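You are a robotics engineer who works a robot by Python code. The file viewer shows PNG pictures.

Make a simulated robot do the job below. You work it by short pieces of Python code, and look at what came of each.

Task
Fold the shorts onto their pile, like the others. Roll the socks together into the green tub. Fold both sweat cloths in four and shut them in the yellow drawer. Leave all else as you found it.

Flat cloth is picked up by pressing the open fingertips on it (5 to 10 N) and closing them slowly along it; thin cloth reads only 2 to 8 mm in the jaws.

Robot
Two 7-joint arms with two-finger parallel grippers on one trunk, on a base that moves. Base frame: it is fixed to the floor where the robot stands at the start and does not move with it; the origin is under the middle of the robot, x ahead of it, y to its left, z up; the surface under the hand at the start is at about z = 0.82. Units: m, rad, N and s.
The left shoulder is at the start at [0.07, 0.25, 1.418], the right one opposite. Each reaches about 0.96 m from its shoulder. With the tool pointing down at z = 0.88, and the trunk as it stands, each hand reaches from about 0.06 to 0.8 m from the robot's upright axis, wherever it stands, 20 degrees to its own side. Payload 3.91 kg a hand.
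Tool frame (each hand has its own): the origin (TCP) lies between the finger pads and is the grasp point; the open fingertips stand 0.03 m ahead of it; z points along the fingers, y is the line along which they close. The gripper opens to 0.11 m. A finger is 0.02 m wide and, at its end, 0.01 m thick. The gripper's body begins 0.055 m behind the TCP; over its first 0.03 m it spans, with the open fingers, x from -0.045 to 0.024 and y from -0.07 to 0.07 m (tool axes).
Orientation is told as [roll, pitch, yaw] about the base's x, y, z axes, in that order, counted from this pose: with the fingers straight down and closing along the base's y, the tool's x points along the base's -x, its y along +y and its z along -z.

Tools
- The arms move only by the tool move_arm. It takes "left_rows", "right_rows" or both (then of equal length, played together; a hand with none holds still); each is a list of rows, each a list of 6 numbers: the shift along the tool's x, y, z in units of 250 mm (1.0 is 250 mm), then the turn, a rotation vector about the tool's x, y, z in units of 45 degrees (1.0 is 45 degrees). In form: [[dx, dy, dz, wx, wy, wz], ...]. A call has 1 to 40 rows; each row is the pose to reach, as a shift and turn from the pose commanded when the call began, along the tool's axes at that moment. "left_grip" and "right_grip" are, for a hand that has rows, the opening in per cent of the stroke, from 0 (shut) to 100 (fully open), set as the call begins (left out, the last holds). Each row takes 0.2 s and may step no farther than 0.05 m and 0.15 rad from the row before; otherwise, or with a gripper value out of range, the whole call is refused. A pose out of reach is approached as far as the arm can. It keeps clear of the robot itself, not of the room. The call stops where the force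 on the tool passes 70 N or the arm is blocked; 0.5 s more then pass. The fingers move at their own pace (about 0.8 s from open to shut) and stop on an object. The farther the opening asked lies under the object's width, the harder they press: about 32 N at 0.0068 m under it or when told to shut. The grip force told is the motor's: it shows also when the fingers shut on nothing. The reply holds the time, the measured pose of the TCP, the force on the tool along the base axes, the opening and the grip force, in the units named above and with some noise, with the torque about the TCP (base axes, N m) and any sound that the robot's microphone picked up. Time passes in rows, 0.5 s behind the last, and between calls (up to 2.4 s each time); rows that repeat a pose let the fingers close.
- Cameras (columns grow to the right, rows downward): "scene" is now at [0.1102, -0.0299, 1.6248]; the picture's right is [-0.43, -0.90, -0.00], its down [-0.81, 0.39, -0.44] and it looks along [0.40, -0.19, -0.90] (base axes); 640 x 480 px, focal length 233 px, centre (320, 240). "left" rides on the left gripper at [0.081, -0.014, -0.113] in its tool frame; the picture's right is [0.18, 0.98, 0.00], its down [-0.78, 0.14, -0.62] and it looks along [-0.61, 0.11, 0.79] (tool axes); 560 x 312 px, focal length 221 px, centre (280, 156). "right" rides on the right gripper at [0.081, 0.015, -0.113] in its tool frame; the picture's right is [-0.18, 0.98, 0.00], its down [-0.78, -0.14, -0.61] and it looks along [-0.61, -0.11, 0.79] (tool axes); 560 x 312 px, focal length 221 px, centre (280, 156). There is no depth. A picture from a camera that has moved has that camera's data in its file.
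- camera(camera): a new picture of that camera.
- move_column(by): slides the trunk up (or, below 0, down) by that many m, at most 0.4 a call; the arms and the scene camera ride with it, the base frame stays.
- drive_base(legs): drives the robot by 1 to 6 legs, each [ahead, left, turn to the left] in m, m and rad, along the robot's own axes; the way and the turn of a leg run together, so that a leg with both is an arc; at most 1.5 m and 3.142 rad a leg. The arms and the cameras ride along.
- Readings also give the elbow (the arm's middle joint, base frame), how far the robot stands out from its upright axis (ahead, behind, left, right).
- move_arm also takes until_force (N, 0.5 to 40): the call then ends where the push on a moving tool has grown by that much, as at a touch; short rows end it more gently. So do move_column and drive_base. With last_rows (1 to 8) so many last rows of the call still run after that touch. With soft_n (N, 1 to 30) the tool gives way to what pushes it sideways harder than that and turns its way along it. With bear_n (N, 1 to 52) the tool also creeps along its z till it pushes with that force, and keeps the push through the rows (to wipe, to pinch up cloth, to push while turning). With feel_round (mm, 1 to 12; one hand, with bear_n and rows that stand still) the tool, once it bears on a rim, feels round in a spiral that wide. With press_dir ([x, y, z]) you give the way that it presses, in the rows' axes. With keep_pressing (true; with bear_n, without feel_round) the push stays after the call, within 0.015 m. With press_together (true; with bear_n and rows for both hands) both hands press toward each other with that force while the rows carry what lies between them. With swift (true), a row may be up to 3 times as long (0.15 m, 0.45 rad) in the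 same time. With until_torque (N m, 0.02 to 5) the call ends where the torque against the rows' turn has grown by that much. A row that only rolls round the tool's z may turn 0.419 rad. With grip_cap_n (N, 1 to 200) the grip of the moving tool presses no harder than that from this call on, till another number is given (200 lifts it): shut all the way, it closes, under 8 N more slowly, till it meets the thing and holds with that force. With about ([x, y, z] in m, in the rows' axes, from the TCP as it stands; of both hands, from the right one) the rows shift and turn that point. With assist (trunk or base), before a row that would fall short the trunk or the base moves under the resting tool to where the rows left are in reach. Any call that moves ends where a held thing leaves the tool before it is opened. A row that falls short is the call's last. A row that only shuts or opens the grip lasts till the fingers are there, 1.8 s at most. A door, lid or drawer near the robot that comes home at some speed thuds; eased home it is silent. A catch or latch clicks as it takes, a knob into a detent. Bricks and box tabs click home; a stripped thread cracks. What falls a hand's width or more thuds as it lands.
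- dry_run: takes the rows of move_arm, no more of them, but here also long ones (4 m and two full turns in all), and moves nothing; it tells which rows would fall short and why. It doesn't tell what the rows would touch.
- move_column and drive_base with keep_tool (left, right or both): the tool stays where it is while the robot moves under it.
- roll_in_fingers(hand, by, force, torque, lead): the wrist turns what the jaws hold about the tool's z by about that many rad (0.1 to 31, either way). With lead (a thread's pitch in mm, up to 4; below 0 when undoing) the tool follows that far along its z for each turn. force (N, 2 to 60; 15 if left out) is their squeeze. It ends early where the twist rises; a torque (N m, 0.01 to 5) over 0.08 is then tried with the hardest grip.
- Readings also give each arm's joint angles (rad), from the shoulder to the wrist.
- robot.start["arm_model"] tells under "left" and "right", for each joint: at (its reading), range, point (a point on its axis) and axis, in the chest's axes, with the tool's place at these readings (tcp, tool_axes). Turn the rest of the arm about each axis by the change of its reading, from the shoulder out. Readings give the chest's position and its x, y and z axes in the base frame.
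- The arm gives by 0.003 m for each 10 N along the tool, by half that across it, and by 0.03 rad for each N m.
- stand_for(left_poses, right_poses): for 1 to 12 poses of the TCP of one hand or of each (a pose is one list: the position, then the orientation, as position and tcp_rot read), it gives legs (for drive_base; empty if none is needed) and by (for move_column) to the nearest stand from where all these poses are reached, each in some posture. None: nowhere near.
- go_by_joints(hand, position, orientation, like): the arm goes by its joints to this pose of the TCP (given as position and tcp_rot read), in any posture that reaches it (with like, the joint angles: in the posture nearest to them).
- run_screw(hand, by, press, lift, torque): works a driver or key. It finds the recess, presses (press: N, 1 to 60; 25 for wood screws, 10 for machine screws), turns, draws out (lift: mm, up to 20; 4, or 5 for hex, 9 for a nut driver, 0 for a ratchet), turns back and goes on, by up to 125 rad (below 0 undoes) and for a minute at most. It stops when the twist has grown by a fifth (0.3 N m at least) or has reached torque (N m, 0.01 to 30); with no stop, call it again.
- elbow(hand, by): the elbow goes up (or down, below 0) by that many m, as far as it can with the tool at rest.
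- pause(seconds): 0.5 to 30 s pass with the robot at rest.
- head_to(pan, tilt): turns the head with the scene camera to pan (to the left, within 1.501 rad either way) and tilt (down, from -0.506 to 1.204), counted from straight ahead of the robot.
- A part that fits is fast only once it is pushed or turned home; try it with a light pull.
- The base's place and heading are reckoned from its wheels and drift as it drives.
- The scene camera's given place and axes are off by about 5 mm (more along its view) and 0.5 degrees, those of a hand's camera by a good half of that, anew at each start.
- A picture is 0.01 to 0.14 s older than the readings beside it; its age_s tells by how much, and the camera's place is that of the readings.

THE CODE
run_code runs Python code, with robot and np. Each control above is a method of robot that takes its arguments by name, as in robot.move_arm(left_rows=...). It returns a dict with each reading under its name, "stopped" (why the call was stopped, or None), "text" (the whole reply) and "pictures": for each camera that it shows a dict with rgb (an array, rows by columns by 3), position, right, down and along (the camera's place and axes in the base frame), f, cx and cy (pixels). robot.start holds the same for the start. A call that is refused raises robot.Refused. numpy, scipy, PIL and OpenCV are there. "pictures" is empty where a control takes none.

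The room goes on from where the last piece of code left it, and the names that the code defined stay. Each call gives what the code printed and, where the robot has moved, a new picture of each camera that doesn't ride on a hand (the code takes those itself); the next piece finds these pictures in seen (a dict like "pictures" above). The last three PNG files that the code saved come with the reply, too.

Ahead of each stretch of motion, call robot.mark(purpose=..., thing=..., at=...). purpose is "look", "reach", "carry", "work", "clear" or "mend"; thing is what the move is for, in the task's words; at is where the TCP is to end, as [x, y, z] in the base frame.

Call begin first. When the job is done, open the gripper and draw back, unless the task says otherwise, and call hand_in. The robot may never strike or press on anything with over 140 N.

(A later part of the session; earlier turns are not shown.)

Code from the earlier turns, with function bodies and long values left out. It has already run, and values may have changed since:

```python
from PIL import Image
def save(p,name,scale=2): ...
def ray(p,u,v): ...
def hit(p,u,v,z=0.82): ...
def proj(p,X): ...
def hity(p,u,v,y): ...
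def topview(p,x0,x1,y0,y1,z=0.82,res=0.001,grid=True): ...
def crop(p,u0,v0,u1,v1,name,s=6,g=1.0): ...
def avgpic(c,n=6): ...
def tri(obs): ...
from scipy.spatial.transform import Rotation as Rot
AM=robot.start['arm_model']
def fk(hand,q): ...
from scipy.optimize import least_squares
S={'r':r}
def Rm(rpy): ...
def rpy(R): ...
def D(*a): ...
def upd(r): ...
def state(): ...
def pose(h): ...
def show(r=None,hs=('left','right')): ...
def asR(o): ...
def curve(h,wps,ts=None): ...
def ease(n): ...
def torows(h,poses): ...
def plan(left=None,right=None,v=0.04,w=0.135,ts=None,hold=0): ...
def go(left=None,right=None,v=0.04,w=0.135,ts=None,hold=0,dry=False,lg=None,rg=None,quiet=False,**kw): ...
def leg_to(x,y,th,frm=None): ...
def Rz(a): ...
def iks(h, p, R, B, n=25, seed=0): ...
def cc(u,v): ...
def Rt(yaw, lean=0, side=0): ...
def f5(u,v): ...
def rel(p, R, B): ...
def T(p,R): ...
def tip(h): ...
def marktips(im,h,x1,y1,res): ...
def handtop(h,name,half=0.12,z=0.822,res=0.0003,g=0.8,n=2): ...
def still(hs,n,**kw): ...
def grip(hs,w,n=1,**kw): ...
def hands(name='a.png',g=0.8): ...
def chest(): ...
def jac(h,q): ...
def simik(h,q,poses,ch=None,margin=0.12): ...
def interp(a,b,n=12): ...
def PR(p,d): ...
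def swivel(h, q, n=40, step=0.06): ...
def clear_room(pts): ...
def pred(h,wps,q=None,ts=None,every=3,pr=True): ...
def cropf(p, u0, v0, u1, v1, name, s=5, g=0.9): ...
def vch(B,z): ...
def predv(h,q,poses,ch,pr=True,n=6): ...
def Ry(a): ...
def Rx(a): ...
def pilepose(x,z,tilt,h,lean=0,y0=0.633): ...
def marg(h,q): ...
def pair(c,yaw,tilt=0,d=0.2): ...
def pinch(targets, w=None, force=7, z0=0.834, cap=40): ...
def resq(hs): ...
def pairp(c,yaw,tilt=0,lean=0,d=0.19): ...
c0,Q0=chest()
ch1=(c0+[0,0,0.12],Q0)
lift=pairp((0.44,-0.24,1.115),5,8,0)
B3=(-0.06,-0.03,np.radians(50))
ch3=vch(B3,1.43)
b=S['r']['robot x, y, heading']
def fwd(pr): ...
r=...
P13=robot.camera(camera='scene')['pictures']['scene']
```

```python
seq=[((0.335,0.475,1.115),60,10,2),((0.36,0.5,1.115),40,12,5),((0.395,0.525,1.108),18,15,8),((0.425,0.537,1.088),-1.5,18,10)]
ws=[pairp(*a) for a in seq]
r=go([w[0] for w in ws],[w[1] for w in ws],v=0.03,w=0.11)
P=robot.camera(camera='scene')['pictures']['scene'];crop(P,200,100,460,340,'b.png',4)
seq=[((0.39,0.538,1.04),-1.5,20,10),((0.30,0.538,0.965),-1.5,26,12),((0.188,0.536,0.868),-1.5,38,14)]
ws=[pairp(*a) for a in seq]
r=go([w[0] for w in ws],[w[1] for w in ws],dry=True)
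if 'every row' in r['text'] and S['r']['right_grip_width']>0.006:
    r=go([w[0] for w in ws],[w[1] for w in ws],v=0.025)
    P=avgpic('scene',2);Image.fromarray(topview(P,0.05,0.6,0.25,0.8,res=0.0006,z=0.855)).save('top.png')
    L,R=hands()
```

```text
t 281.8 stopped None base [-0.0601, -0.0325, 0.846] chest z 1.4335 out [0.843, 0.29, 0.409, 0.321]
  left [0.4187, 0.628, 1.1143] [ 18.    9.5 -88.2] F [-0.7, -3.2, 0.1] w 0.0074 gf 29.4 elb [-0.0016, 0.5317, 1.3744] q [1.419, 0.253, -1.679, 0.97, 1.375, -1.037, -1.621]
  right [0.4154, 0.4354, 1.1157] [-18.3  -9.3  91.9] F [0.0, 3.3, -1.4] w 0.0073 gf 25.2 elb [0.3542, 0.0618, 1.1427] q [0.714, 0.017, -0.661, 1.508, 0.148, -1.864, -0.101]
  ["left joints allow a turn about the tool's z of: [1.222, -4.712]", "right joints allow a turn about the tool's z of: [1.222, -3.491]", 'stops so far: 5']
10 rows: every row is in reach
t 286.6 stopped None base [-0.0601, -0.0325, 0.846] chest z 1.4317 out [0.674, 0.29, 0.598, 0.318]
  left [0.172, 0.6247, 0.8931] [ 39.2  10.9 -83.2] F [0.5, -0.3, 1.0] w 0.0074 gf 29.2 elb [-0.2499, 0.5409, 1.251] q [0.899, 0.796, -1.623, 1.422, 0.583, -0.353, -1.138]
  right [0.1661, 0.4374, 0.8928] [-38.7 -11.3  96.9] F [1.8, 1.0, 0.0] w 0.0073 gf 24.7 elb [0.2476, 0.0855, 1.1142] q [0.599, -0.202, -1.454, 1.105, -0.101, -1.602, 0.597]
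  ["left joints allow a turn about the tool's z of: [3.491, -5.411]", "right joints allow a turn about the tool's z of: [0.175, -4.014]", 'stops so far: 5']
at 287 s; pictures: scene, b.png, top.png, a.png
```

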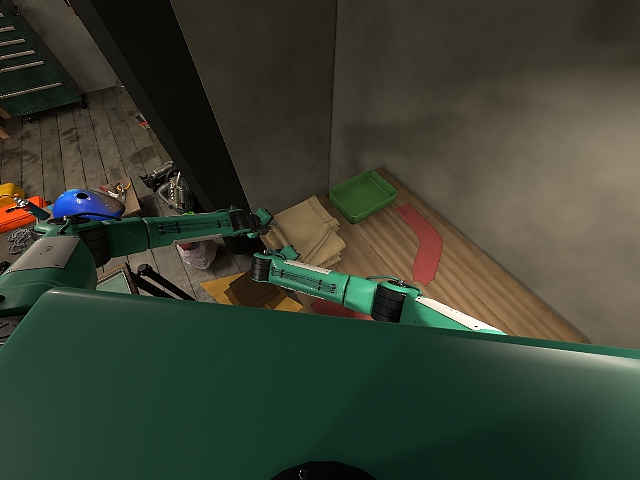

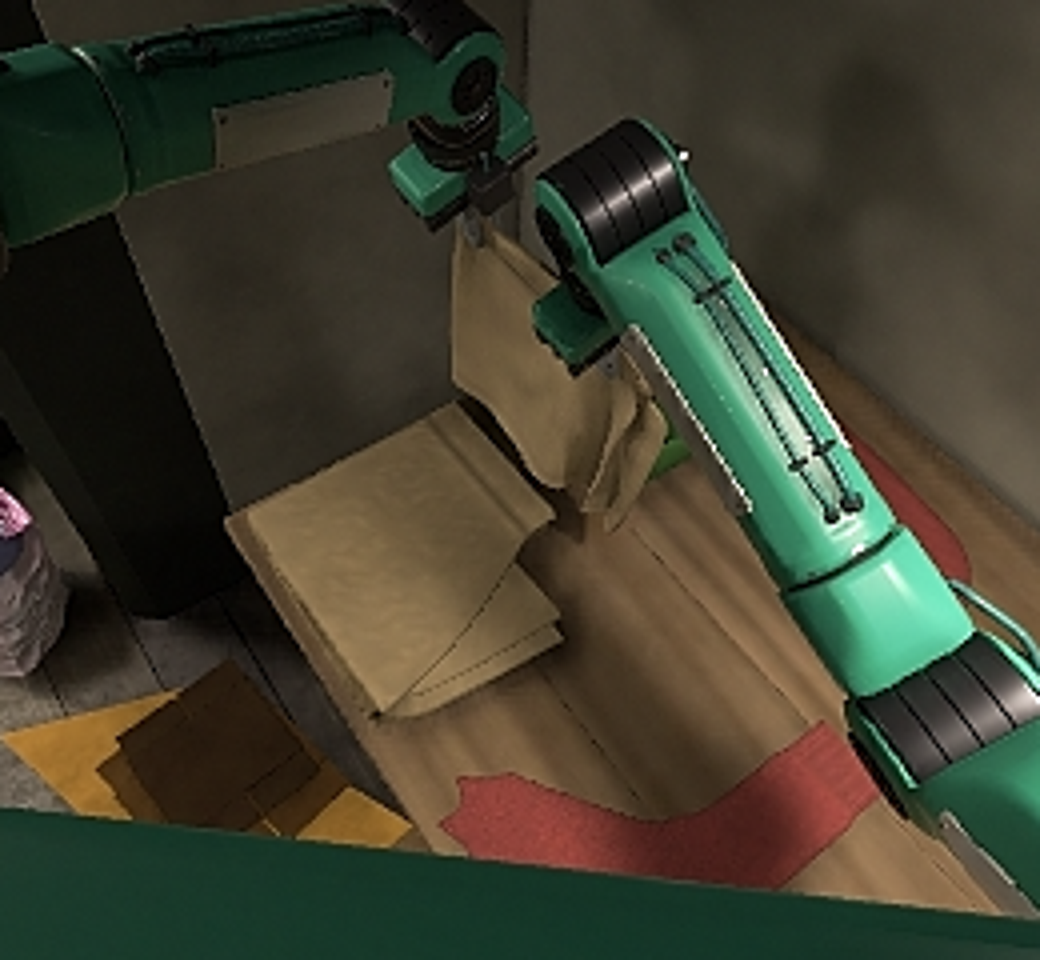

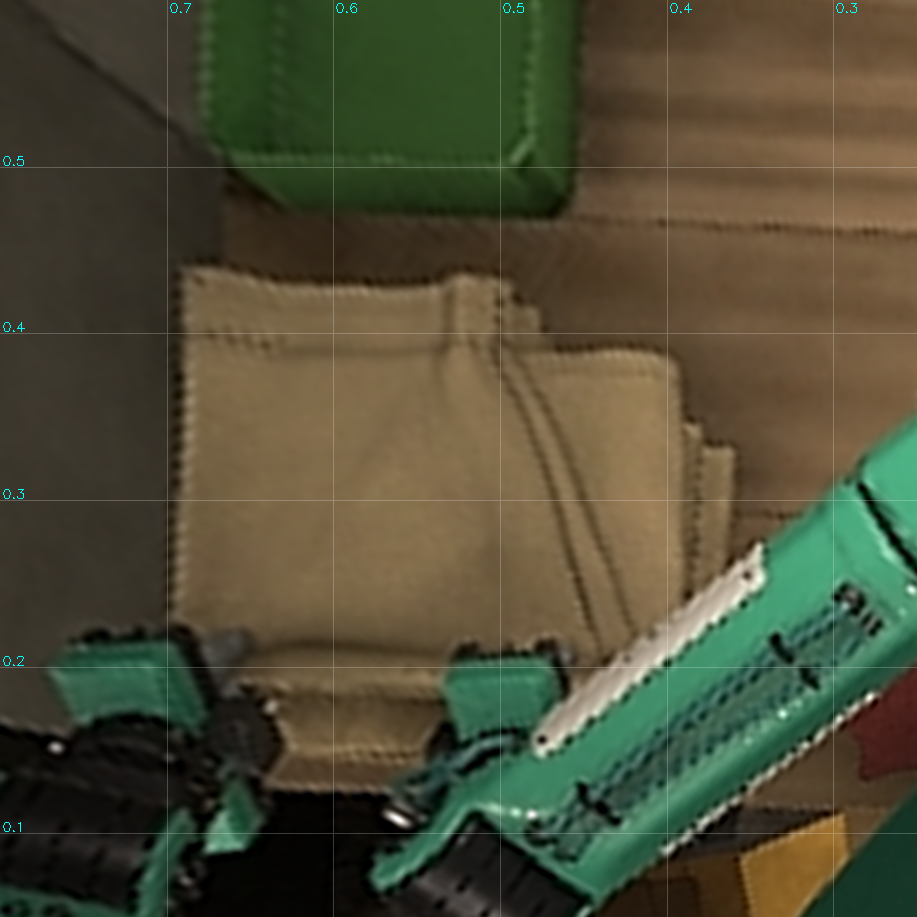

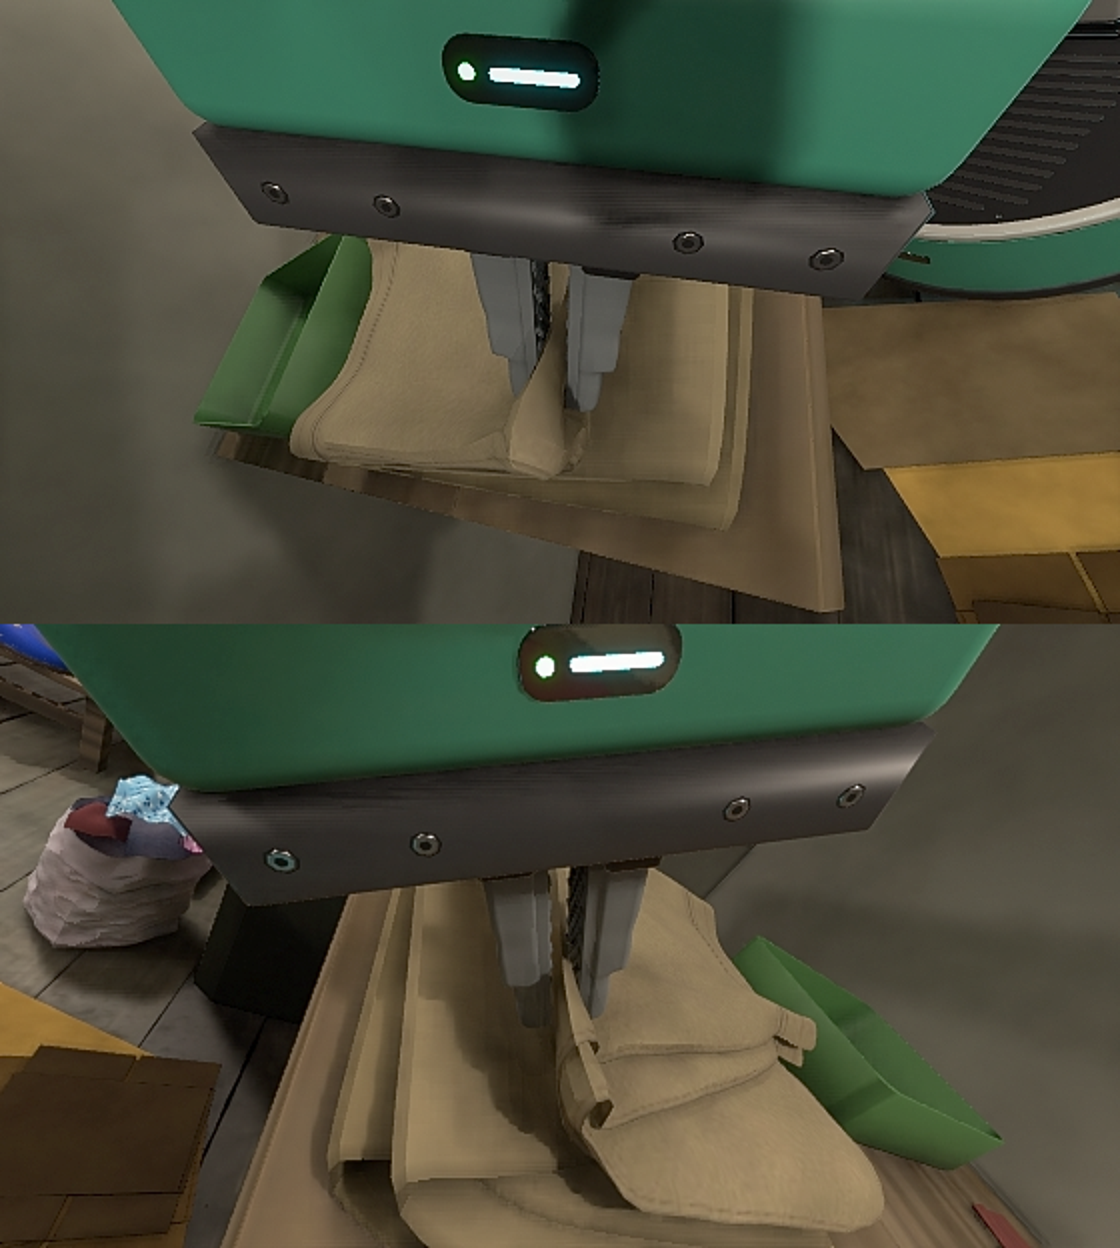

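```python
import inspect
print(tip('left'),tip('right'))
p=avgpic('scene',4)
Image.fromarray(topview(p,0.0,0.85,0.0,0.8,z=0.86,res=0.001)).save('top.png')
hands('h.png')
```

```text
[0.1903 0.6313 0.8703] [0.1842 0.4442 0.8699]
at 287 s; pictures: top.png, h.png
```

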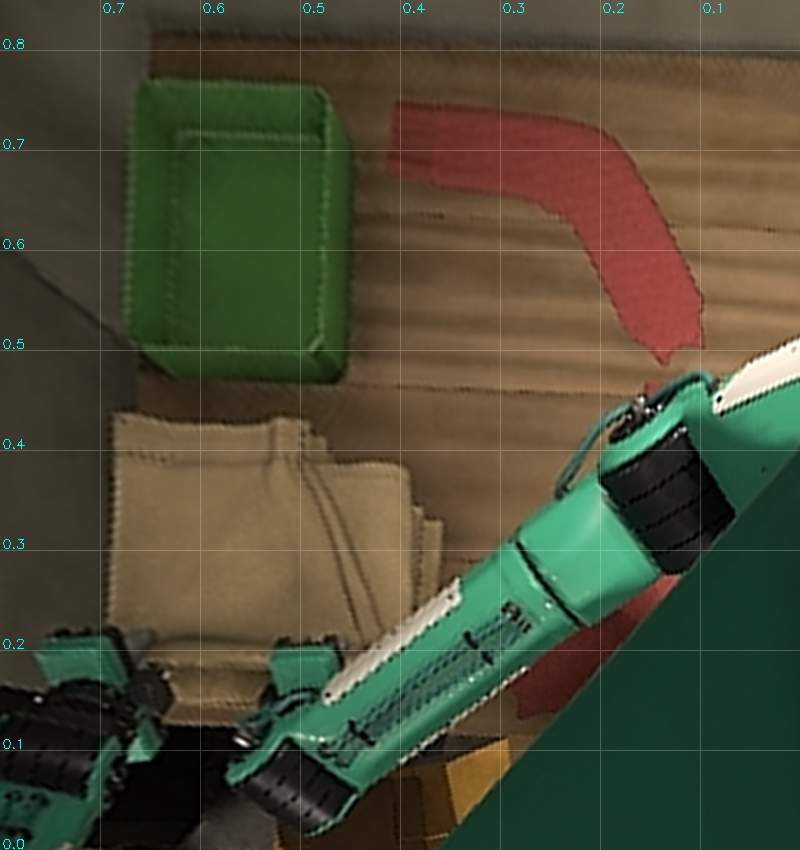

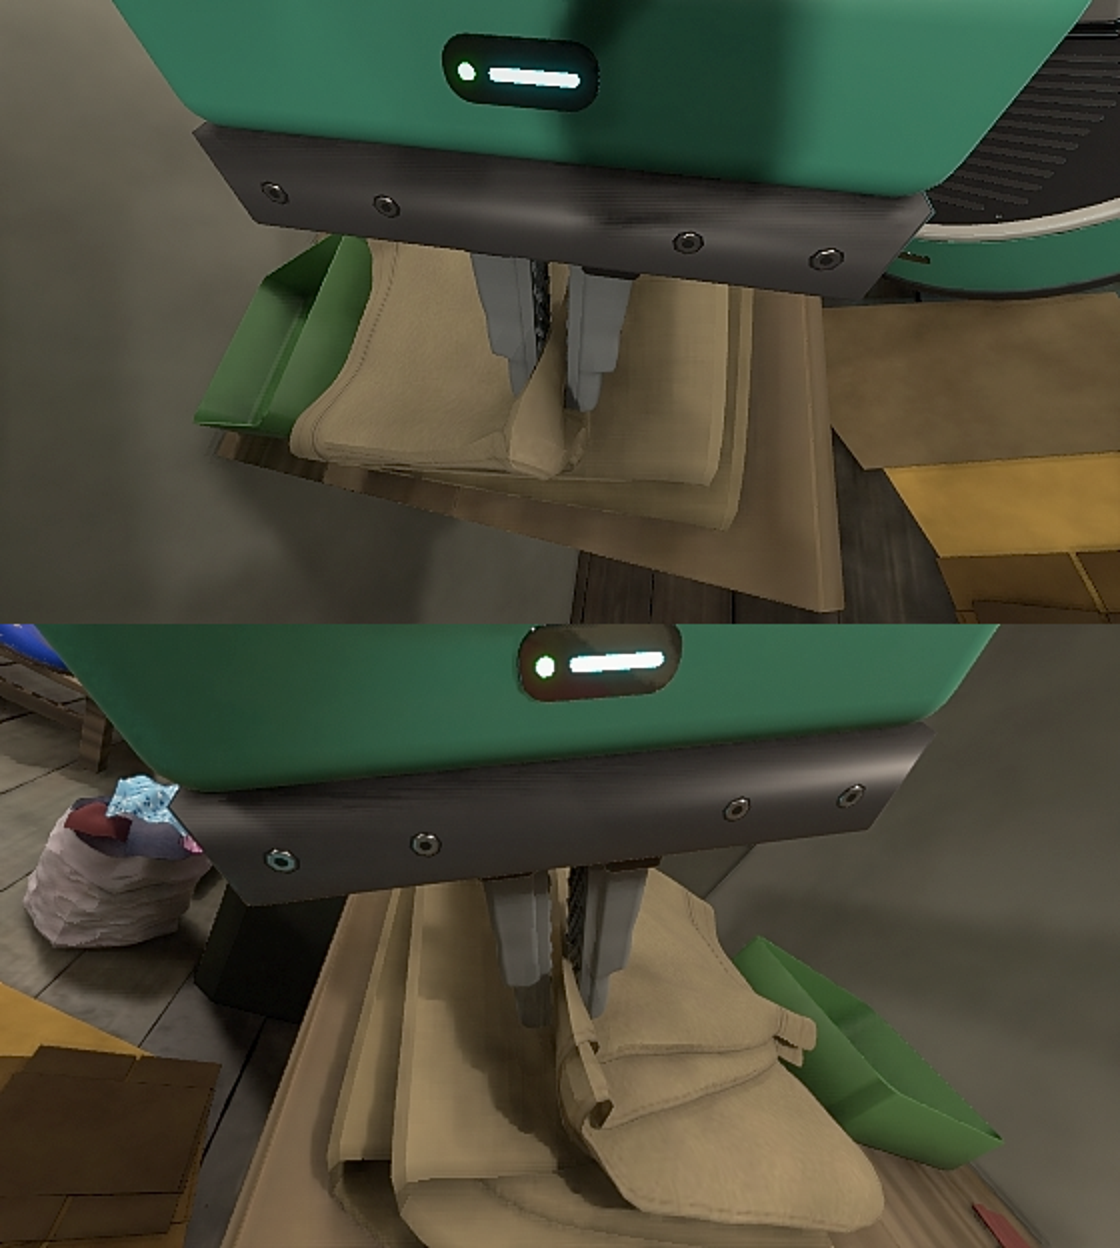

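```python
L,R=pairp((0.176,0.527,0.872),-1.5,46,14)
go(left=[L],right=[R],dry=True)
pred('right',[R]); pred('left',[L])
print(robot.start['arm_model']['right'])
L2,R2=pairp((0.13,0.527,0.925),-1.5,46,14)
go(left=[L,L2],right=[R,R2],dry=True)
pred('right',[R,R2]); pred('left',[L,L2])
```

```text
2 rows: every row is in reach
   right [0.159 0.431 0.893] q [ 0.59 -0.22 -1.49  1.09 -0.14 -1.64  0.61] elb [0.24 0.09 1.11] gap 0.646 err 0.000 0.000
   right [0.152 0.425 0.892] q [ 0.59 -0.24 -1.53  1.06 -0.18 -1.68  0.62] elb [0.23 0.09 1.11] gap 0.648 err 0.000 0.000
   left [0.157 0.615 0.892] q [ 0.74  0.84 -1.45  1.45  0.39 -0.25 -1.04] elb [-0.28  0.52  1.22] gap 1.047 err 0.000 0.000
{'at': [-0.23859, 0.9142, -0.7669, 2.24414, 0.40649, -1.38946, 0.99449], 'range': [[-1.15192, 2.96706], [-0.40143, 2.56563], [-2.56563, 2.56563], [0.03491, 2.51327], [-2.86234, 2.86234], [-2.00713, 2.00713], [-3.00197, 3.00197]], 'point': [[0.0676, -0.1723, 0.0007], [0.0676, -0.2479, 0.0008], [0.0505, -0.3431, -0.0703], [0.0218, -0.5567, -0.2502], [0.0901, -0.4661, -0.2896], [0.2248, -0.2586, -0.3351], [0.225, -0.2587, -0.3901]], 'axis': [[0.0, -1.0, 0.0015], [-0.9721, 0.0003, 0.2347], [-0.1433, -0.7929, -0.5922], [0.8084, -0.4389, 0.3922], [0.5356, 0.8248, -0.1809], [0.839, -0.5441, 0.0036], [0.0027, -0.0025, -1.0]], 'slides': [False, False, False, False, False, False, False], 'tcp': [0.2253, -0.2591, -0.5251], 'tool_axes': [[-1.0, -0.0011, -0.0027], [-0.0011, 1.0, -0.0025], [0.0027, -0.0025, -1.0]]}
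4 rows: right hand would fall short: row 3, 4 (row 3: the arm would meet the robot's body; short by 0.025 m and 0.0 rad; the last pose is in reach with the trunk moved by -0.05 m; with assist the robot looks for a place from which the rows are in reach)
   right [0.161 0.43  0.892] q [ 0.59 -0.21 -1.49  1.1  -0.14 -1.64  0.61] elb [0.24 0.09 1.11] gap 0.644 err 0.000 0.000
   right [0.106 0.425 0.945] q [ 0.59 -0.29 -1.53  1.16 -0.18 -1.83  0.6 ] elb [0.21 0.11 1.12] gap 0.661 err 0.000 0.000
   left [0.166 0.619 0.892] q [ 0.83  0.81 -1.55  1.44  0.49 -0.31 -1.09] elb [-0.26  0.53  1.23] gap 1.056 err 0.000 0.000
   left [0.111 0.615 0.945] q [ 0.77  1.01 -1.46  1.65  0.43 -0.28 -1.04] elb [-0.34  0.53  1.27] gap 1.062 err 0.000 0.000
at 287 s; pictures: scene
```

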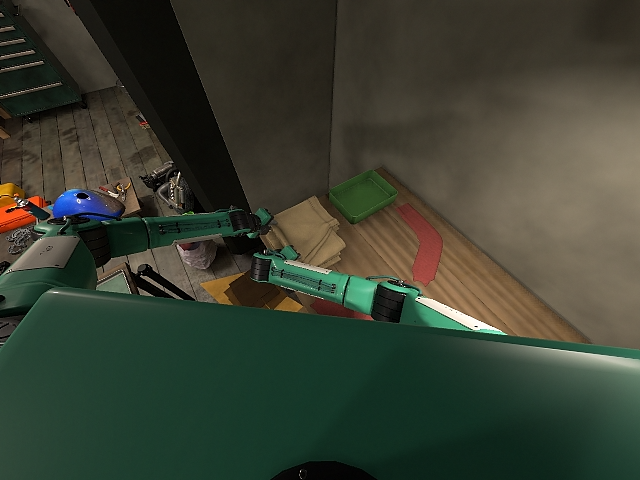

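```python
L,R=pairp((0.177,0.527,0.872),-1.5,44,14)
L2,R2=pairp((0.147,0.522,0.897),-1.5,38,14)
L3,R3=pairp((0.14,0.50,0.96),-1.5,15,14)
go(left=[L,L2,L3],right=[R,R2,R3],dry=True,v=0.015)
o=pred('right',[R,R2,R3],every=1)
```

```text
19 rows: every row is in reach
   right [0.16  0.429 0.893] q [ 0.59 -0.21 -1.49  1.1  -0.14 -1.65  0.61] elb [0.24 0.09 1.11] gap 0.644 err 0.000 0.000
   right [0.129 0.421 0.914] q [ 0.58 -0.22 -1.48  1.18 -0.13 -1.71  0.61] elb [0.23 0.09 1.11] gap 0.643 err 0.000 0.000
   right [0.126 0.415 0.941] q [ 0.57 -0.17 -1.41  1.34 -0.05 -1.74  0.57] elb [0.25 0.08 1.11] gap 0.631 err 0.000 0.000
   right [0.127 0.408 0.965] q [ 0.56 -0.12 -1.33  1.46  0.03 -1.75  0.55] elb [0.27 0.06 1.1 ] gap 0.619 err 0.000 0.000
   right [0.129 0.401 0.981] q [ 0.55 -0.09 -1.27  1.55  0.11 -1.75  0.53] elb [0.27 0.05 1.1 ] gap 0.608 err 0.000 0.000
   right [0.13  0.398 0.988] q [ 0.54 -0.08 -1.24  1.58  0.14 -1.75  0.52] elb [0.28 0.05 1.1 ] gap 0.603 err 0.000 0.000
at 287 s; pictures: scene
```

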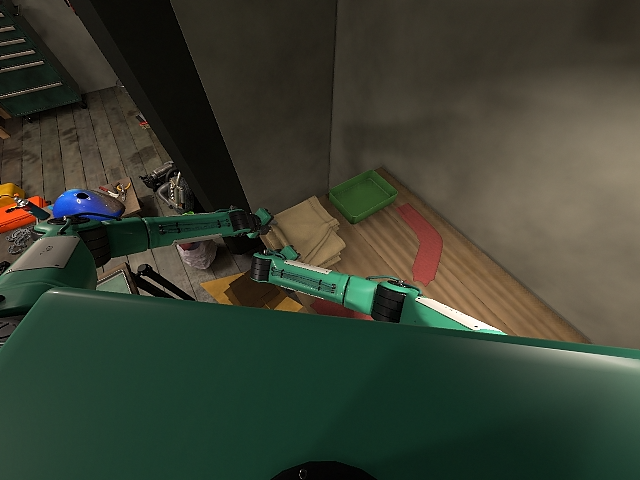

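```python
robot.mark(purpose='carry',thing='shorts',at=[0.157,0.52,0.893])
go(left=[L],right=[R],v=0.01)
robot.mark(purpose='clear',thing='shorts',at=[0.13,0.50,0.985])
r=grip(('left','right'),0.024,n=1); show(r,('left','right'))
go(left=[L2,L3],right=[R2,R3],v=0.02)
hands('h.png')
p=avgpic('scene',4)
Image.fromarray(topview(p,0.0,0.6,0.2,0.8,z=0.86,res=0.0007)).save('top.png')
```

```text
t 287.9 stopped None base [-0.0601, -0.0325, 0.846] chest z 1.4321 out [0.659, 0.29, 0.61, 0.318]
  left [0.1595, 0.6161, 0.8923] [ 44.5  10.  -81.4] F [-0.9, -2.2, 0.6] w 0.0074 gf 29.9 elb [-0.2797, 0.5228, 1.229] q [0.77, 0.833, -1.485, 1.463, 0.429, -0.298, -1.058]
  right [0.154, 0.4261, 0.8916] [-44.7 -10.   98.2] F [0.5, 2.9, 0.1] w 0.0073 gf 25.4 elb [0.2511, 0.1, 1.129] q [0.658, -0.225, -1.621, 1.086, -0.037, -1.682, 0.695]
  ["left joints allow a turn about the tool's z of: [3.665, -5.061]", "right joints allow a turn about the tool's z of: [0.175, -2.967]", 'stops so far: 5']
t 289.6 stopped None base [-0.0601, -0.0325, 0.846] chest z 1.4321 out [0.664, 0.29, 0.61, 0.318]
  left [0.1612, 0.6153, 0.893] [ 44.7  10.1 -81.6] F [-1.2, -0.1, 0.5] w 0.0262 gf 0.2 elb [-0.2748, 0.524, 1.2301] q [0.77, 0.833, -1.485, 1.459, 0.429, -0.293, -1.059]
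  right [0.1561, 0.4234, 0.8937] [-44.7  -9.9  98.2] F [-0.4, 0.5, 0.3] w 0.024 gf 0.6 elb [0.2539, 0.1015, 1.1236] q [0.658, -0.222, -1.62, 1.094, -0.037, -1.686, 0.691]
  ["left joints allow a turn about the tool's z of: [3.665, -5.061]", "right joints allow a turn about the tool's z of: [0.175, -2.967]", 'stops so far: 5']
t 293.1 stopped None base [-0.0601, -0.0325, 0.846] chest z 1.4334 out [0.623, 0.29, 0.622, 0.31]
  left [0.134, 0.5883, 0.9898] [ 15.3  13.7 -87.7] F [0.5, -0.4, -0.1] w 0.0235 gf 0.1 elb [-0.2501, 0.5665, 1.3191] q [1.15, 0.869, -1.724, 1.754, 0.852, -0.965, -1.255]
  right [0.1277, 0.3985, 0.9868] [-15.8 -13.2  92.6] F [-0.3, 0.6, 0.6] w 0.024 gf 0.1 elb [0.2986, 0.0613, 1.1142] q [0.623, -0.059, -1.333, 1.576, 0.239, -1.731, 0.607]
  ["left joints allow a turn about the tool's z of: [2.094, -5.585]", "right joints allow a turn about the tool's z of: [1.047, -4.363]", 'stops so far: 5']
at 293 s; pictures: scene, h.png, top.png
```

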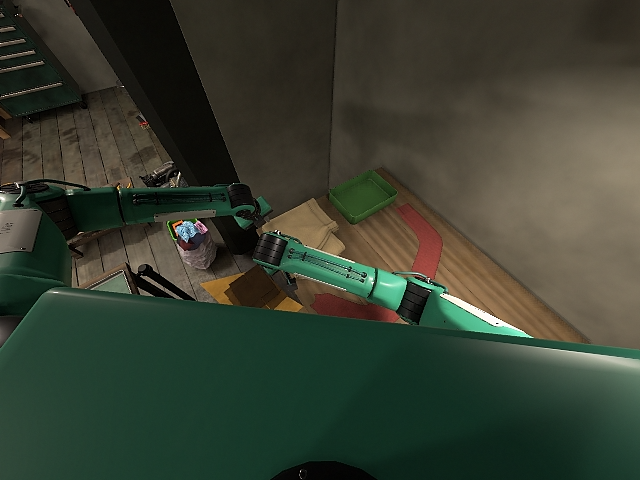

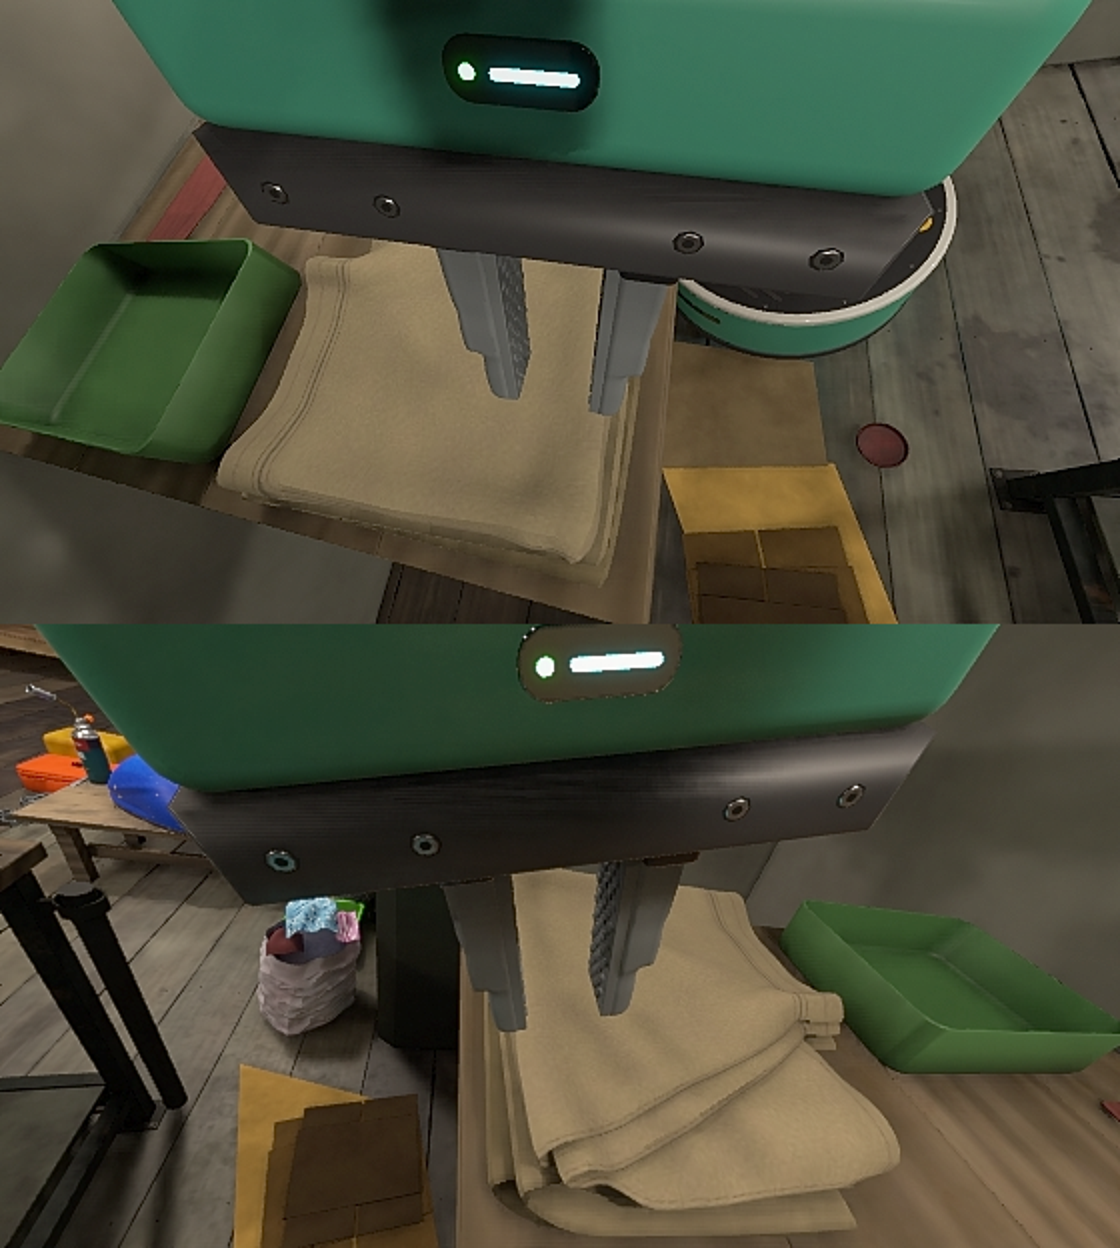

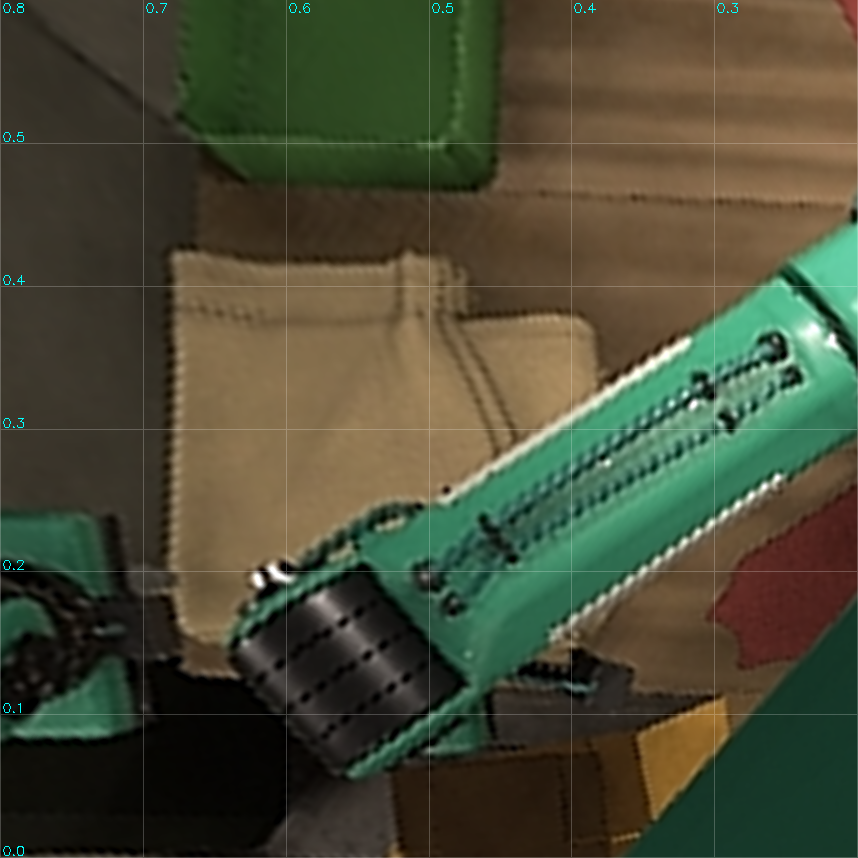

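```python
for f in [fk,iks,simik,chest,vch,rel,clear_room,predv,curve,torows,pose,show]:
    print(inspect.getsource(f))
p=avgpic('scene',6)
Image.fromarray(topview(p,0.1,0.85,-0.1,0.55,z=0.822,res=0.0007)).save('top.png')
print(S['r']['text'])
```

```text
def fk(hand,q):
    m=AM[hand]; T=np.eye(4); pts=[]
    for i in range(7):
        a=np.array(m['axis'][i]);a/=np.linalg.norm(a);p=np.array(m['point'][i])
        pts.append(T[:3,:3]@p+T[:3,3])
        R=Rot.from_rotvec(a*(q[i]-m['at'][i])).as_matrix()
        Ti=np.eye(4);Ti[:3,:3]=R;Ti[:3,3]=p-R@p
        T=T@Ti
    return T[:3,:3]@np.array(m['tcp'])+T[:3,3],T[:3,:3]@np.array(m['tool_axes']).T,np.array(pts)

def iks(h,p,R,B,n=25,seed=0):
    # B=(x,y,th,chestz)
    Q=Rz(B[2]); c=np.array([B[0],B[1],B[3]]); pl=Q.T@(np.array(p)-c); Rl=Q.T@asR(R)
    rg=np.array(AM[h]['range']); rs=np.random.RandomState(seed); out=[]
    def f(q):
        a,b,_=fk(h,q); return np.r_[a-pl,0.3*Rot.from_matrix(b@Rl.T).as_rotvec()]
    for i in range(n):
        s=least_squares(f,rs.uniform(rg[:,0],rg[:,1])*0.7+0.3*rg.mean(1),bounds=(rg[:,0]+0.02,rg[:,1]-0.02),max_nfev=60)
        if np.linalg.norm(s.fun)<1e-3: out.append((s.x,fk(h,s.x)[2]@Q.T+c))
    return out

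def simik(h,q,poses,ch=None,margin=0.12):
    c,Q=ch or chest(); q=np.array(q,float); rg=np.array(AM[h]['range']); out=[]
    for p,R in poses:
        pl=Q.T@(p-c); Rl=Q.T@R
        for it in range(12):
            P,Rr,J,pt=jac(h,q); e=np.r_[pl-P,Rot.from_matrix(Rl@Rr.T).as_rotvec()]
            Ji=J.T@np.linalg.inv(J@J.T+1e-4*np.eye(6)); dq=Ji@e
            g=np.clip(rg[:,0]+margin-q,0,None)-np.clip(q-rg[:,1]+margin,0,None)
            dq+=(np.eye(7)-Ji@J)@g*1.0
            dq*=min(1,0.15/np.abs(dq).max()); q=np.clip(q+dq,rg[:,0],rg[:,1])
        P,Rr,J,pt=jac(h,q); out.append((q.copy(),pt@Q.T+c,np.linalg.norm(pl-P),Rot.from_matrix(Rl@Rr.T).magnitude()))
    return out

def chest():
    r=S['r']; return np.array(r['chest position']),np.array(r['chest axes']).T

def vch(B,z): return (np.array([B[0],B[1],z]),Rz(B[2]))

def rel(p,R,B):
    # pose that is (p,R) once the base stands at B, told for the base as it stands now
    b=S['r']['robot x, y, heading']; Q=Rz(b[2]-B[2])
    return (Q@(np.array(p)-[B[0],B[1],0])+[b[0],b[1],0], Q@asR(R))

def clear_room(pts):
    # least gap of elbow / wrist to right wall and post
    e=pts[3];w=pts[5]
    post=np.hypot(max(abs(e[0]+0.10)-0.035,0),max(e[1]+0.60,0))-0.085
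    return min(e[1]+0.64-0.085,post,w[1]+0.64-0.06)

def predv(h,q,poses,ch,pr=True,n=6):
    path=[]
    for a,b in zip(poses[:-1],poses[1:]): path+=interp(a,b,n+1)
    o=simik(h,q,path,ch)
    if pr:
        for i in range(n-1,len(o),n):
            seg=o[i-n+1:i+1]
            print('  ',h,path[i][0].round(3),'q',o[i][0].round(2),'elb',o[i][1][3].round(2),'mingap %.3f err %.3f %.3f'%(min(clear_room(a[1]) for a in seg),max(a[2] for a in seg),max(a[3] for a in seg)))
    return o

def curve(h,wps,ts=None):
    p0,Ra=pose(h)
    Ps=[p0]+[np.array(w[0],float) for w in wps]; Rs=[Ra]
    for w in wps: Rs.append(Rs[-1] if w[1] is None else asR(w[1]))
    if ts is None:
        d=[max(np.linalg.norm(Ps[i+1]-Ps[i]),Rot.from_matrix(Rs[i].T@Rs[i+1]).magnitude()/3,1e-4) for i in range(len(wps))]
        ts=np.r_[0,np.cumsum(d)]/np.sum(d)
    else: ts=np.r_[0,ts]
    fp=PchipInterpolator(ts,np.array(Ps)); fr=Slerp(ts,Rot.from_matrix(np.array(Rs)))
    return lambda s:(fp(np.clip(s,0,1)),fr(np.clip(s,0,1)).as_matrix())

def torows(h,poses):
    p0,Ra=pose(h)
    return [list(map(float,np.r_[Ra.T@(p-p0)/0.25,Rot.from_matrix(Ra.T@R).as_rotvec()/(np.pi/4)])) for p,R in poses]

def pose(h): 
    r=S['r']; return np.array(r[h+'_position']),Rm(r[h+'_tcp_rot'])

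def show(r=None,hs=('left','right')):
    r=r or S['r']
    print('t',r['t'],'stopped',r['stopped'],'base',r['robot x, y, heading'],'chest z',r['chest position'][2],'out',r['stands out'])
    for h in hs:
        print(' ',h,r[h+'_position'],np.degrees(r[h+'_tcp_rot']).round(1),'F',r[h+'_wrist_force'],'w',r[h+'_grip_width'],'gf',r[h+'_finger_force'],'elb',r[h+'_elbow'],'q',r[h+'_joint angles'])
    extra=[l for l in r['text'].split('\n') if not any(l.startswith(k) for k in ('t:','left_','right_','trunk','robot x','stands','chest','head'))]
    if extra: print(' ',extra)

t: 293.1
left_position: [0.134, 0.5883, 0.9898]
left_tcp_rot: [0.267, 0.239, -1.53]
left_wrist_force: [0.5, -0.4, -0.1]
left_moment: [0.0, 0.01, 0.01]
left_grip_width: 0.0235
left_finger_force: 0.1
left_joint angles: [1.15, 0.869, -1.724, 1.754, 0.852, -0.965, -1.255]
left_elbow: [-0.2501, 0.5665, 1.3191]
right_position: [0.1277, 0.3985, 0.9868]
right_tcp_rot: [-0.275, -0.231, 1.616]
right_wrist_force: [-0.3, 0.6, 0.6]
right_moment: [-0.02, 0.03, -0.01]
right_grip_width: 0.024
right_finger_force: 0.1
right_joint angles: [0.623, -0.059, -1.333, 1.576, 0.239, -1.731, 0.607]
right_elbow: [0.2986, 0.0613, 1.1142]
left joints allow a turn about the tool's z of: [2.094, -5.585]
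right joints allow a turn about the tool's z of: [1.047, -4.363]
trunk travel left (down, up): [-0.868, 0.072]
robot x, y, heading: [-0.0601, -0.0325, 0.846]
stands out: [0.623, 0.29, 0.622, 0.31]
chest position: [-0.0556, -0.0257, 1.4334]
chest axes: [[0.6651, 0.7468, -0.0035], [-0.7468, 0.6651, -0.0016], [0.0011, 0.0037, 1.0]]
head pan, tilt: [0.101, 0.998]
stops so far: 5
at 293 s; pictures: top.png
```

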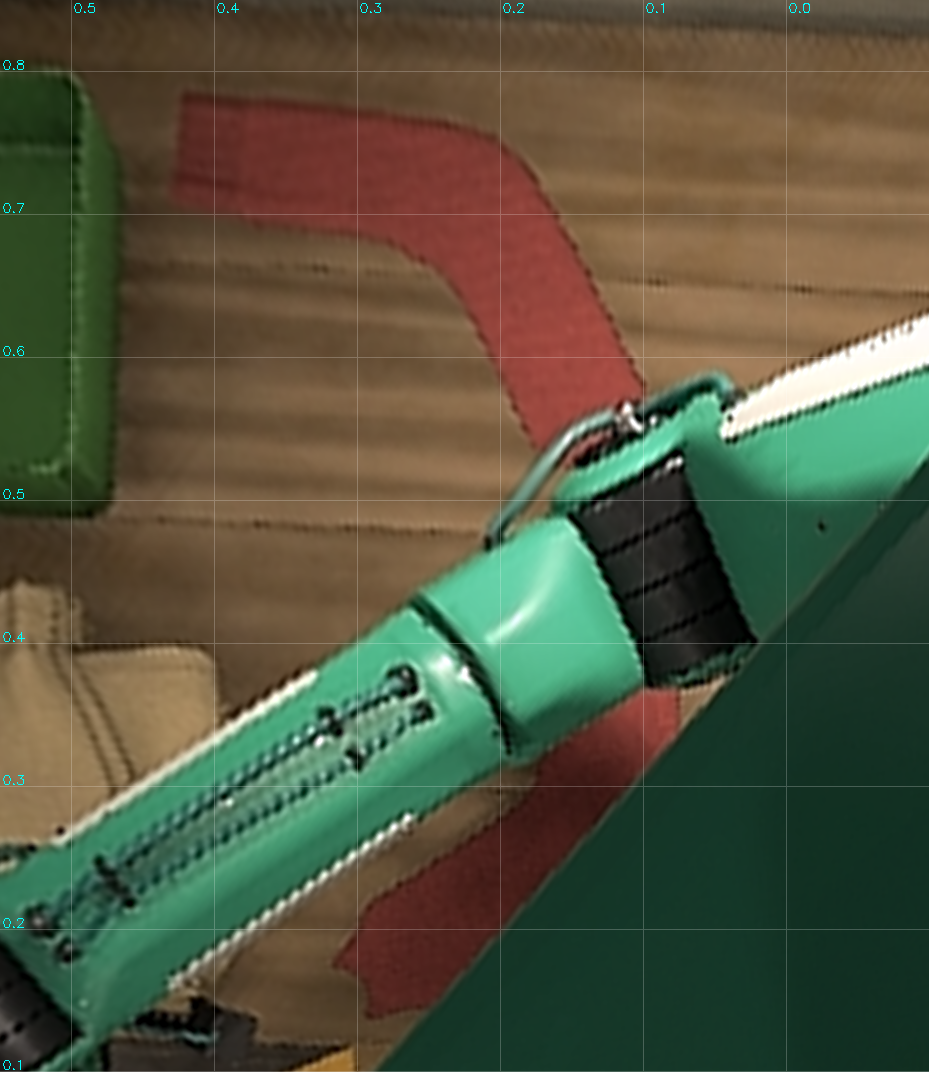

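```python
m=AM['right']
# q6 at which q5 and q7 are coaxial
from scipy.optimize import minimize_scalar
def axes(h,q):
    m=AM[h]; T_=np.eye(4); out=[]
    for i in range(7):
        a=np.array(m['axis'][i]);a/=np.linalg.norm(a);p=np.array(m['point'][i])
        out.append(T_[:3,:3]@a)
        R=Rot.from_rotvec(a*(q[i]-m['at'][i])).as_matrix()
        Ti=np.eye(4);Ti[:3,:3]=R;Ti[:3,3]=p-R@p; T_=T_@Ti
    return np.array(out)
s=minimize_scalar(lambda x:-axes('right',[0,0,0,1,0,x,0])[4]@axes('right',[0,0,0,1,0,x,0])[6],bounds=(-1,1),method='bounded'); print(s.x,s.fun)
def straight(h,psi,pitch,q2,q5=2.75,q7=2.9,q1=0.2):
    d=np.array([np.cos(np.radians(psi))*np.cos(np.radians(pitch)),np.sin(np.radians(psi))*np.cos(np.radians(pitch)),np.sin(np.radians(pitch))])
    f=lambda x:fk(h,[q1,q2,x[0],x[1],q5,0,q7])[1][:,2]-d
    s=least_squares(f,[-0.5,1.4]); q=np.array([q1,q2,s.x[0],s.x[1],q5,0,q7]); return q
for psi in (30,45,60):
  for q1 in (0,0.3,0.6):
    for q2 in (0.1,0.4,0.7):
        q=straight('right',psi,0,q2,q1=q1); P,R,pt=fk('right',q)
        print(psi,q.round(2),'tcp',P.round(3),'elb',pt[3].round(2),'x',R[:,0].round(2))
```

```text
5.291067988189013e-05 -0.9999999966314588
30 [ 0.    0.1  -0.52  1.62  2.75  0.    2.9 ] tcp [ 0.572 -0.    -0.418] elb [ 0.09 -0.28 -0.4 ] x [ 0.33 -0.57 -0.75]
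30 [ 0.    0.4  -0.49  1.77  2.75  0.    2.9 ] tcp [ 0.574 -0.122 -0.39 ] elb [ 0.09 -0.4  -0.37] x [ 0.42 -0.72 -0.55]
30 [ 0.    0.7  -0.42  1.9   2.75  0.    2.9 ] tcp [ 0.577 -0.23  -0.326] elb [ 0.09 -0.5  -0.31] x [ 0.48 -0.83 -0.3 ]
30 [ 0.3   0.1  -0.56  1.36  2.75  0.    2.9 ] tcp [ 0.69  -0.002 -0.395] elb [ 0.2  -0.28 -0.38] x [ 0.38 -0.67 -0.64]
30 [ 0.3   0.4  -0.6   1.53  2.75  0.    2.9 ] tcp [ 0.684 -0.122 -0.368] elb [ 0.19 -0.39 -0.35] x [ 0.45 -0.78 -0.43]
30 [ 0.3   0.7  -0.58  1.7   2.75  0.    2.9 ] tcp [ 0.668 -0.229 -0.307] elb [ 0.18 -0.5  -0.29] x [ 0.49 -0.85 -0.19]
30 [ 0.6   0.1  -0.65  1.12  2.75  0.    2.9 ] tcp [ 0.796 -0.003 -0.337] elb [ 0.31 -0.28 -0.32] x [ 0.44 -0.75 -0.49]
30 [ 0.6   0.4  -0.74  1.31  2.75  0.    2.9 ] tcp [ 0.783 -0.123 -0.314] elb [ 0.29 -0.39 -0.3 ] x [ 0.48 -0.83 -0.27]
30 [ 0.6   0.7  -0.77  1.52  2.75  0.    2.9 ] tcp [ 0.751 -0.229 -0.263] elb [ 0.26 -0.5  -0.25] x [ 0.5  -0.86 -0.05]
45 [ 0.    0.1  -0.78  1.64  2.75  0.    2.9 ] tcp [ 0.48   0.12  -0.419] elb [ 0.08 -0.27 -0.4 ] x [ 0.46 -0.46 -0.76]
45 [ 0.    0.4  -0.74  1.85  2.75  0.    2.9 ] tcp [ 0.483 -0.    -0.392] elb [ 0.08 -0.39 -0.37] x [ 0.57 -0.57 -0.6 ]
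45 [ 0.    0.7  -0.65  2.04  2.75  0.    2.9 ] tcp [ 0.487 -0.108 -0.33 ] elb [ 0.08 -0.5  -0.31] x [ 0.65 -0.65 -0.39]
45 [ 0.3   0.1  -0.82  1.43  2.75  0.    2.9 ] tcp [ 0.599  0.118 -0.396] elb [ 0.2  -0.27 -0.38] x [ 0.56 -0.56 -0.61]
45 [ 0.3   0.4  -0.83  1.65  2.75  0.    2.9 ] tcp [ 0.595 -0.001 -0.37 ] elb [ 0.19 -0.39 -0.35] x [ 0.64 -0.64 -0.43]
45 [ 0.3   0.7  -0.79  1.87  2.75  0.    2.9 ] tcp [ 0.58  -0.109 -0.311] elb [ 0.17 -0.5  -0.3 ] x [ 0.69 -0.69 -0.23]
45 [ 0.6   0.1  -0.91  1.24  2.75  0.    2.9 ] tcp [ 0.707  0.116 -0.339] elb [ 0.3  -0.27 -0.32] x [ 0.65 -0.65 -0.41]
45 [ 0.6   0.4  -0.94  1.48  2.75  0.    2.9 ] tcp [ 0.695 -0.003 -0.316] elb [ 0.29 -0.39 -0.3 ] x [ 0.69 -0.69 -0.23]
45 [ 0.6   0.7  -0.94  1.72  2.75  0.    2.9 ] tcp [ 0.663 -0.109 -0.266] elb [ 0.26 -0.49 -0.25] x [ 0.71 -0.71 -0.06]
60 [ 0.    0.1  -1.04  1.66  2.75  0.    2.9 ] tcp [ 0.359  0.213 -0.419] elb [ 0.08 -0.27 -0.4 ] x [ 0.55 -0.32 -0.77]
60 [ 0.    0.4  -1.01  1.92  2.75  0.    2.9 ] tcp [ 0.363  0.094 -0.394] elb [ 0.08 -0.39 -0.37] x [ 0.65 -0.37 -0.66]
60 [ 0.    0.7  -0.92  2.16  2.75  0.    2.9 ] tcp [ 0.367 -0.013 -0.333] elb [ 0.08 -0.49 -0.32] x [ 0.74 -0.43 -0.51]
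60 [ 0.3   0.1  -1.07  1.51  2.75  0.    2.9 ] tcp [ 0.481  0.211 -0.397] elb [ 0.2  -0.27 -0.38] x [ 0.7  -0.41 -0.59]
60 [ 0.3   0.4  -1.06  1.77  2.75  0.    2.9 ] tcp [ 0.476  0.092 -0.372] elb [ 0.19 -0.39 -0.35] x [ 0.77 -0.44 -0.46]
60 [ 0.3   0.7  -1.01  2.03  2.75  0.    2.9 ] tcp [ 0.462 -0.014 -0.314] elb [ 0.17 -0.49 -0.3 ] x [ 0.82 -0.47 -0.31]
60 [ 0.6   0.1  -1.14  1.38  2.75  0.    2.9 ] tcp [ 0.591  0.209 -0.341] elb [ 0.3  -0.27 -0.32] x [ 0.81 -0.47 -0.35]
60 [ 0.6   0.4  -1.14  1.65  2.75  0.    2.9 ] tcp [ 0.578  0.091 -0.319] elb [ 0.29 -0.39 -0.3 ] x [ 0.84 -0.49 -0.23]
60 [ 0.6   0.7  -1.12  1.92  2.75  0.    2.9 ] tcp [ 0.548 -0.015 -0.269] elb [ 0.25 -0.49 -0.26] x [ 0.86 -0.5  -0.1 ]
at 293 s; pictures: none, as the robot has not moved
```

```python
B1=(0.02,-0.02,0.03); ch=vch(B1,1.43)
qM=straight('right',38,0,0.5,q5=1.9,q7=2.0,q1=0.0); P,R,pt=fk('right',qM)
print(qM.round(2),(ch[1]@P+ch[0]).round(3),(ch[1]@R).round(2),(pt@ch[1].T+ch[0]).round(2)[3])
qL=S['r']['left_joint angles']; P0,R0_,_=fk('left',qL); st=(ch[1]@P0+ch[0],ch[1]@R0_); print(st[0])
def tiltR(yaw,lean,tilt): return Rz(np.radians(yaw))@Rx(tilt)@Rt(0,lean)
for name,y0,ln,sg in (('inner',-84,20,-1),('outer',96,-20,1)):
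    print(name)
    ps=[st,T((0.46,0.112,0.83),Rt(y0,ln)),T((0.45,0.12,1.23),tiltR(y0+20,ln,sg*20)),T((0.58,0.16,1.2),tiltR(y0+60,ln,sg*20)),T((0.73,0.25,1.0),Rt(y0+78,ln)),T((0.74,0.395,0.825),Rt(y0+78,ln)),
        T((0.68,0.25,1.2),tiltR(y0+85,ln,sg*25)),T((0.53,-0.08,1.41),tiltR(y0+122,ln,sg*55)),T((0.45,0.02,1.1),tiltR(y0+122,ln,sg*45)),T((0.57,-0.13,1.09),tiltR(y0+122,ln,0)),T((0.53,-0.09,1.03),tiltR(y0+122,0,0)),T((0.6,0.56,0.86),tiltR(y0+122,0,0))]
    predv('left',qL,ps,ch)
```

```text
[ 0.    0.5  -0.6   1.87  1.9   0.    2.  ] [ 0.553 -0.096  1.056] [[ 0.22  0.6   0.77]
 [-0.26 -0.72  0.64]
 [ 0.94 -0.34  0.  ]] [ 0.12 -0.45  1.07]
[0.5969 0.2645 0.9868]
inner
   left [0.459 0.122 0.858] q [ 0.76  0.69 -1.58  1.68  1.   -0.83 -0.43] elb [0.29 0.48 1.2 ] mingap 0.767 err 0.000 0.000
   left [0.454 0.133 1.256] q [ 1.24  0.91 -1.2   2.15  1.77 -1.4   0.12] elb [0.32 0.54 1.35] mingap 0.771 err 0.000 0.000
   left [0.575 0.173 1.226] q [ 1.22  0.91 -1.23  1.96  1.5  -1.23  0.6 ] elb [0.32 0.55 1.35] mingap 0.808 err 0.000 0.000
   left [0.72  0.251 1.028] q [ 1.1   0.67 -1.42  1.39  1.02 -1.09  0.67] elb [0.37 0.48 1.29] mingap 0.837 err 0.000 0.000
   left [0.73  0.396 0.853] q [ 0.91  0.58 -1.39  0.78  1.26 -0.7   0.12] elb [0.35 0.44 1.22] mingap 0.862 err 0.000 0.000
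   left [0.67  0.262 1.226] q [ 1.21  0.95 -1.19  1.71  1.46 -1.14  0.77] elb [0.31 0.55 1.35] mingap 0.916 err 0.000 0.000
   left [ 0.508 -0.068  1.426] q [ 1.45  0.28 -1.16  2.22  0.72 -1.65  2.52] elb [0.47 0.34 1.39] mingap 0.587 err 0.000 0.000
   left [0.43  0.029 1.12 ] q [ 0.97  0.61 -1.68  2.39  0.09 -1.42  2.6 ] elb [0.35 0.46 1.24] mingap 0.601 err 0.000 0.000
   left [ 0.562 -0.136  1.118] q [ 1.24 -0.09 -1.54  1.42  0.94 -1.76  2.11] elb [0.46 0.19 1.3 ] mingap 0.404 err 0.000 0.000
   left [ 0.53 -0.09  1.06] q [ 1.08  0.11 -1.45  1.53  1.08 -1.61  2.02] elb [0.43 0.27 1.24] mingap 0.418 err 0.000 0.000
   left [0.6  0.56 0.89] q [ 0.89  0.89 -1.37  0.93  1.43 -1.05  0.66] elb [0.28 0.54 1.27] mingap 0.598 err 0.000 0.000
outer
   left [0.459 0.122 0.858] q [ 1.37  0.42 -2.5   1.68  0.96 -0.28 -2.91] elb [0.44 0.4  1.34] mingap 0.767 err 0.000 0.000
   left [0.454 0.133 1.256] q [ 1.52  0.94 -1.53  2.15  1.87 -1.22 -3.  ] elb [0.32 0.55 1.42] mingap 0.771 err 0.000 0.225
   left [0.575 0.173 1.226] q [ 1.41  0.94 -1.47  1.96  1.57 -1.1  -2.53] elb [0.32 0.55 1.39] mingap 0.808 err 0.000 0.000
   left [0.72  0.251 1.028] q [ 1.25  0.67 -1.66  1.39  1.12 -0.98 -2.41] elb [0.38 0.48 1.33] mingap 0.837 err 0.000 0.000
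   left [0.73  0.396 0.853] q [ 1.01  0.58 -1.67  0.78  1.45 -0.61 -2.99] elb [0.37 0.45 1.25] mingap 0.862 err 0.000 0.000
   left [0.67  0.262 1.226] q [ 1.45  0.98 -1.51  1.71  1.58 -0.99 -2.36] elb [0.31 0.56 1.4 ] mingap 0.916 err 0.000 0.000
   left [ 0.508 -0.068  1.426] q [ 1.67  0.34 -1.35  2.22  0.82 -1.49 -0.46] elb [0.46 0.36 1.47] mingap 0.587 err 0.000 0.000
   left [0.43  0.029 1.12 ] q [ 1.2   0.57 -1.9   2.39  0.12 -1.4  -0.33] elb [0.4  0.44 1.3 ] mingap 0.601 err 0.000 0.000
   left [ 0.562 -0.136  1.118] q [ 1.39 -0.1  -1.73  1.42  1.13 -1.62 -0.95] elb [0.47 0.19 1.36] mingap 0.404 err 0.000 0.000
   left [ 0.53 -0.09  1.06] q [ 1.25  0.11 -1.65  1.53  1.25 -1.45 -1.05] elb [0.46 0.27 1.3 ] mingap 0.418 err 0.000 0.000
   left [0.6  0.56 0.89] q [ 1.03  0.9  -1.66  0.93  1.6  -0.96 -2.47] elb [0.3  0.54 1.29] mingap 0.598 err 0.000 0.000
at 293 s; pictures: none, as the robot has not moved
```

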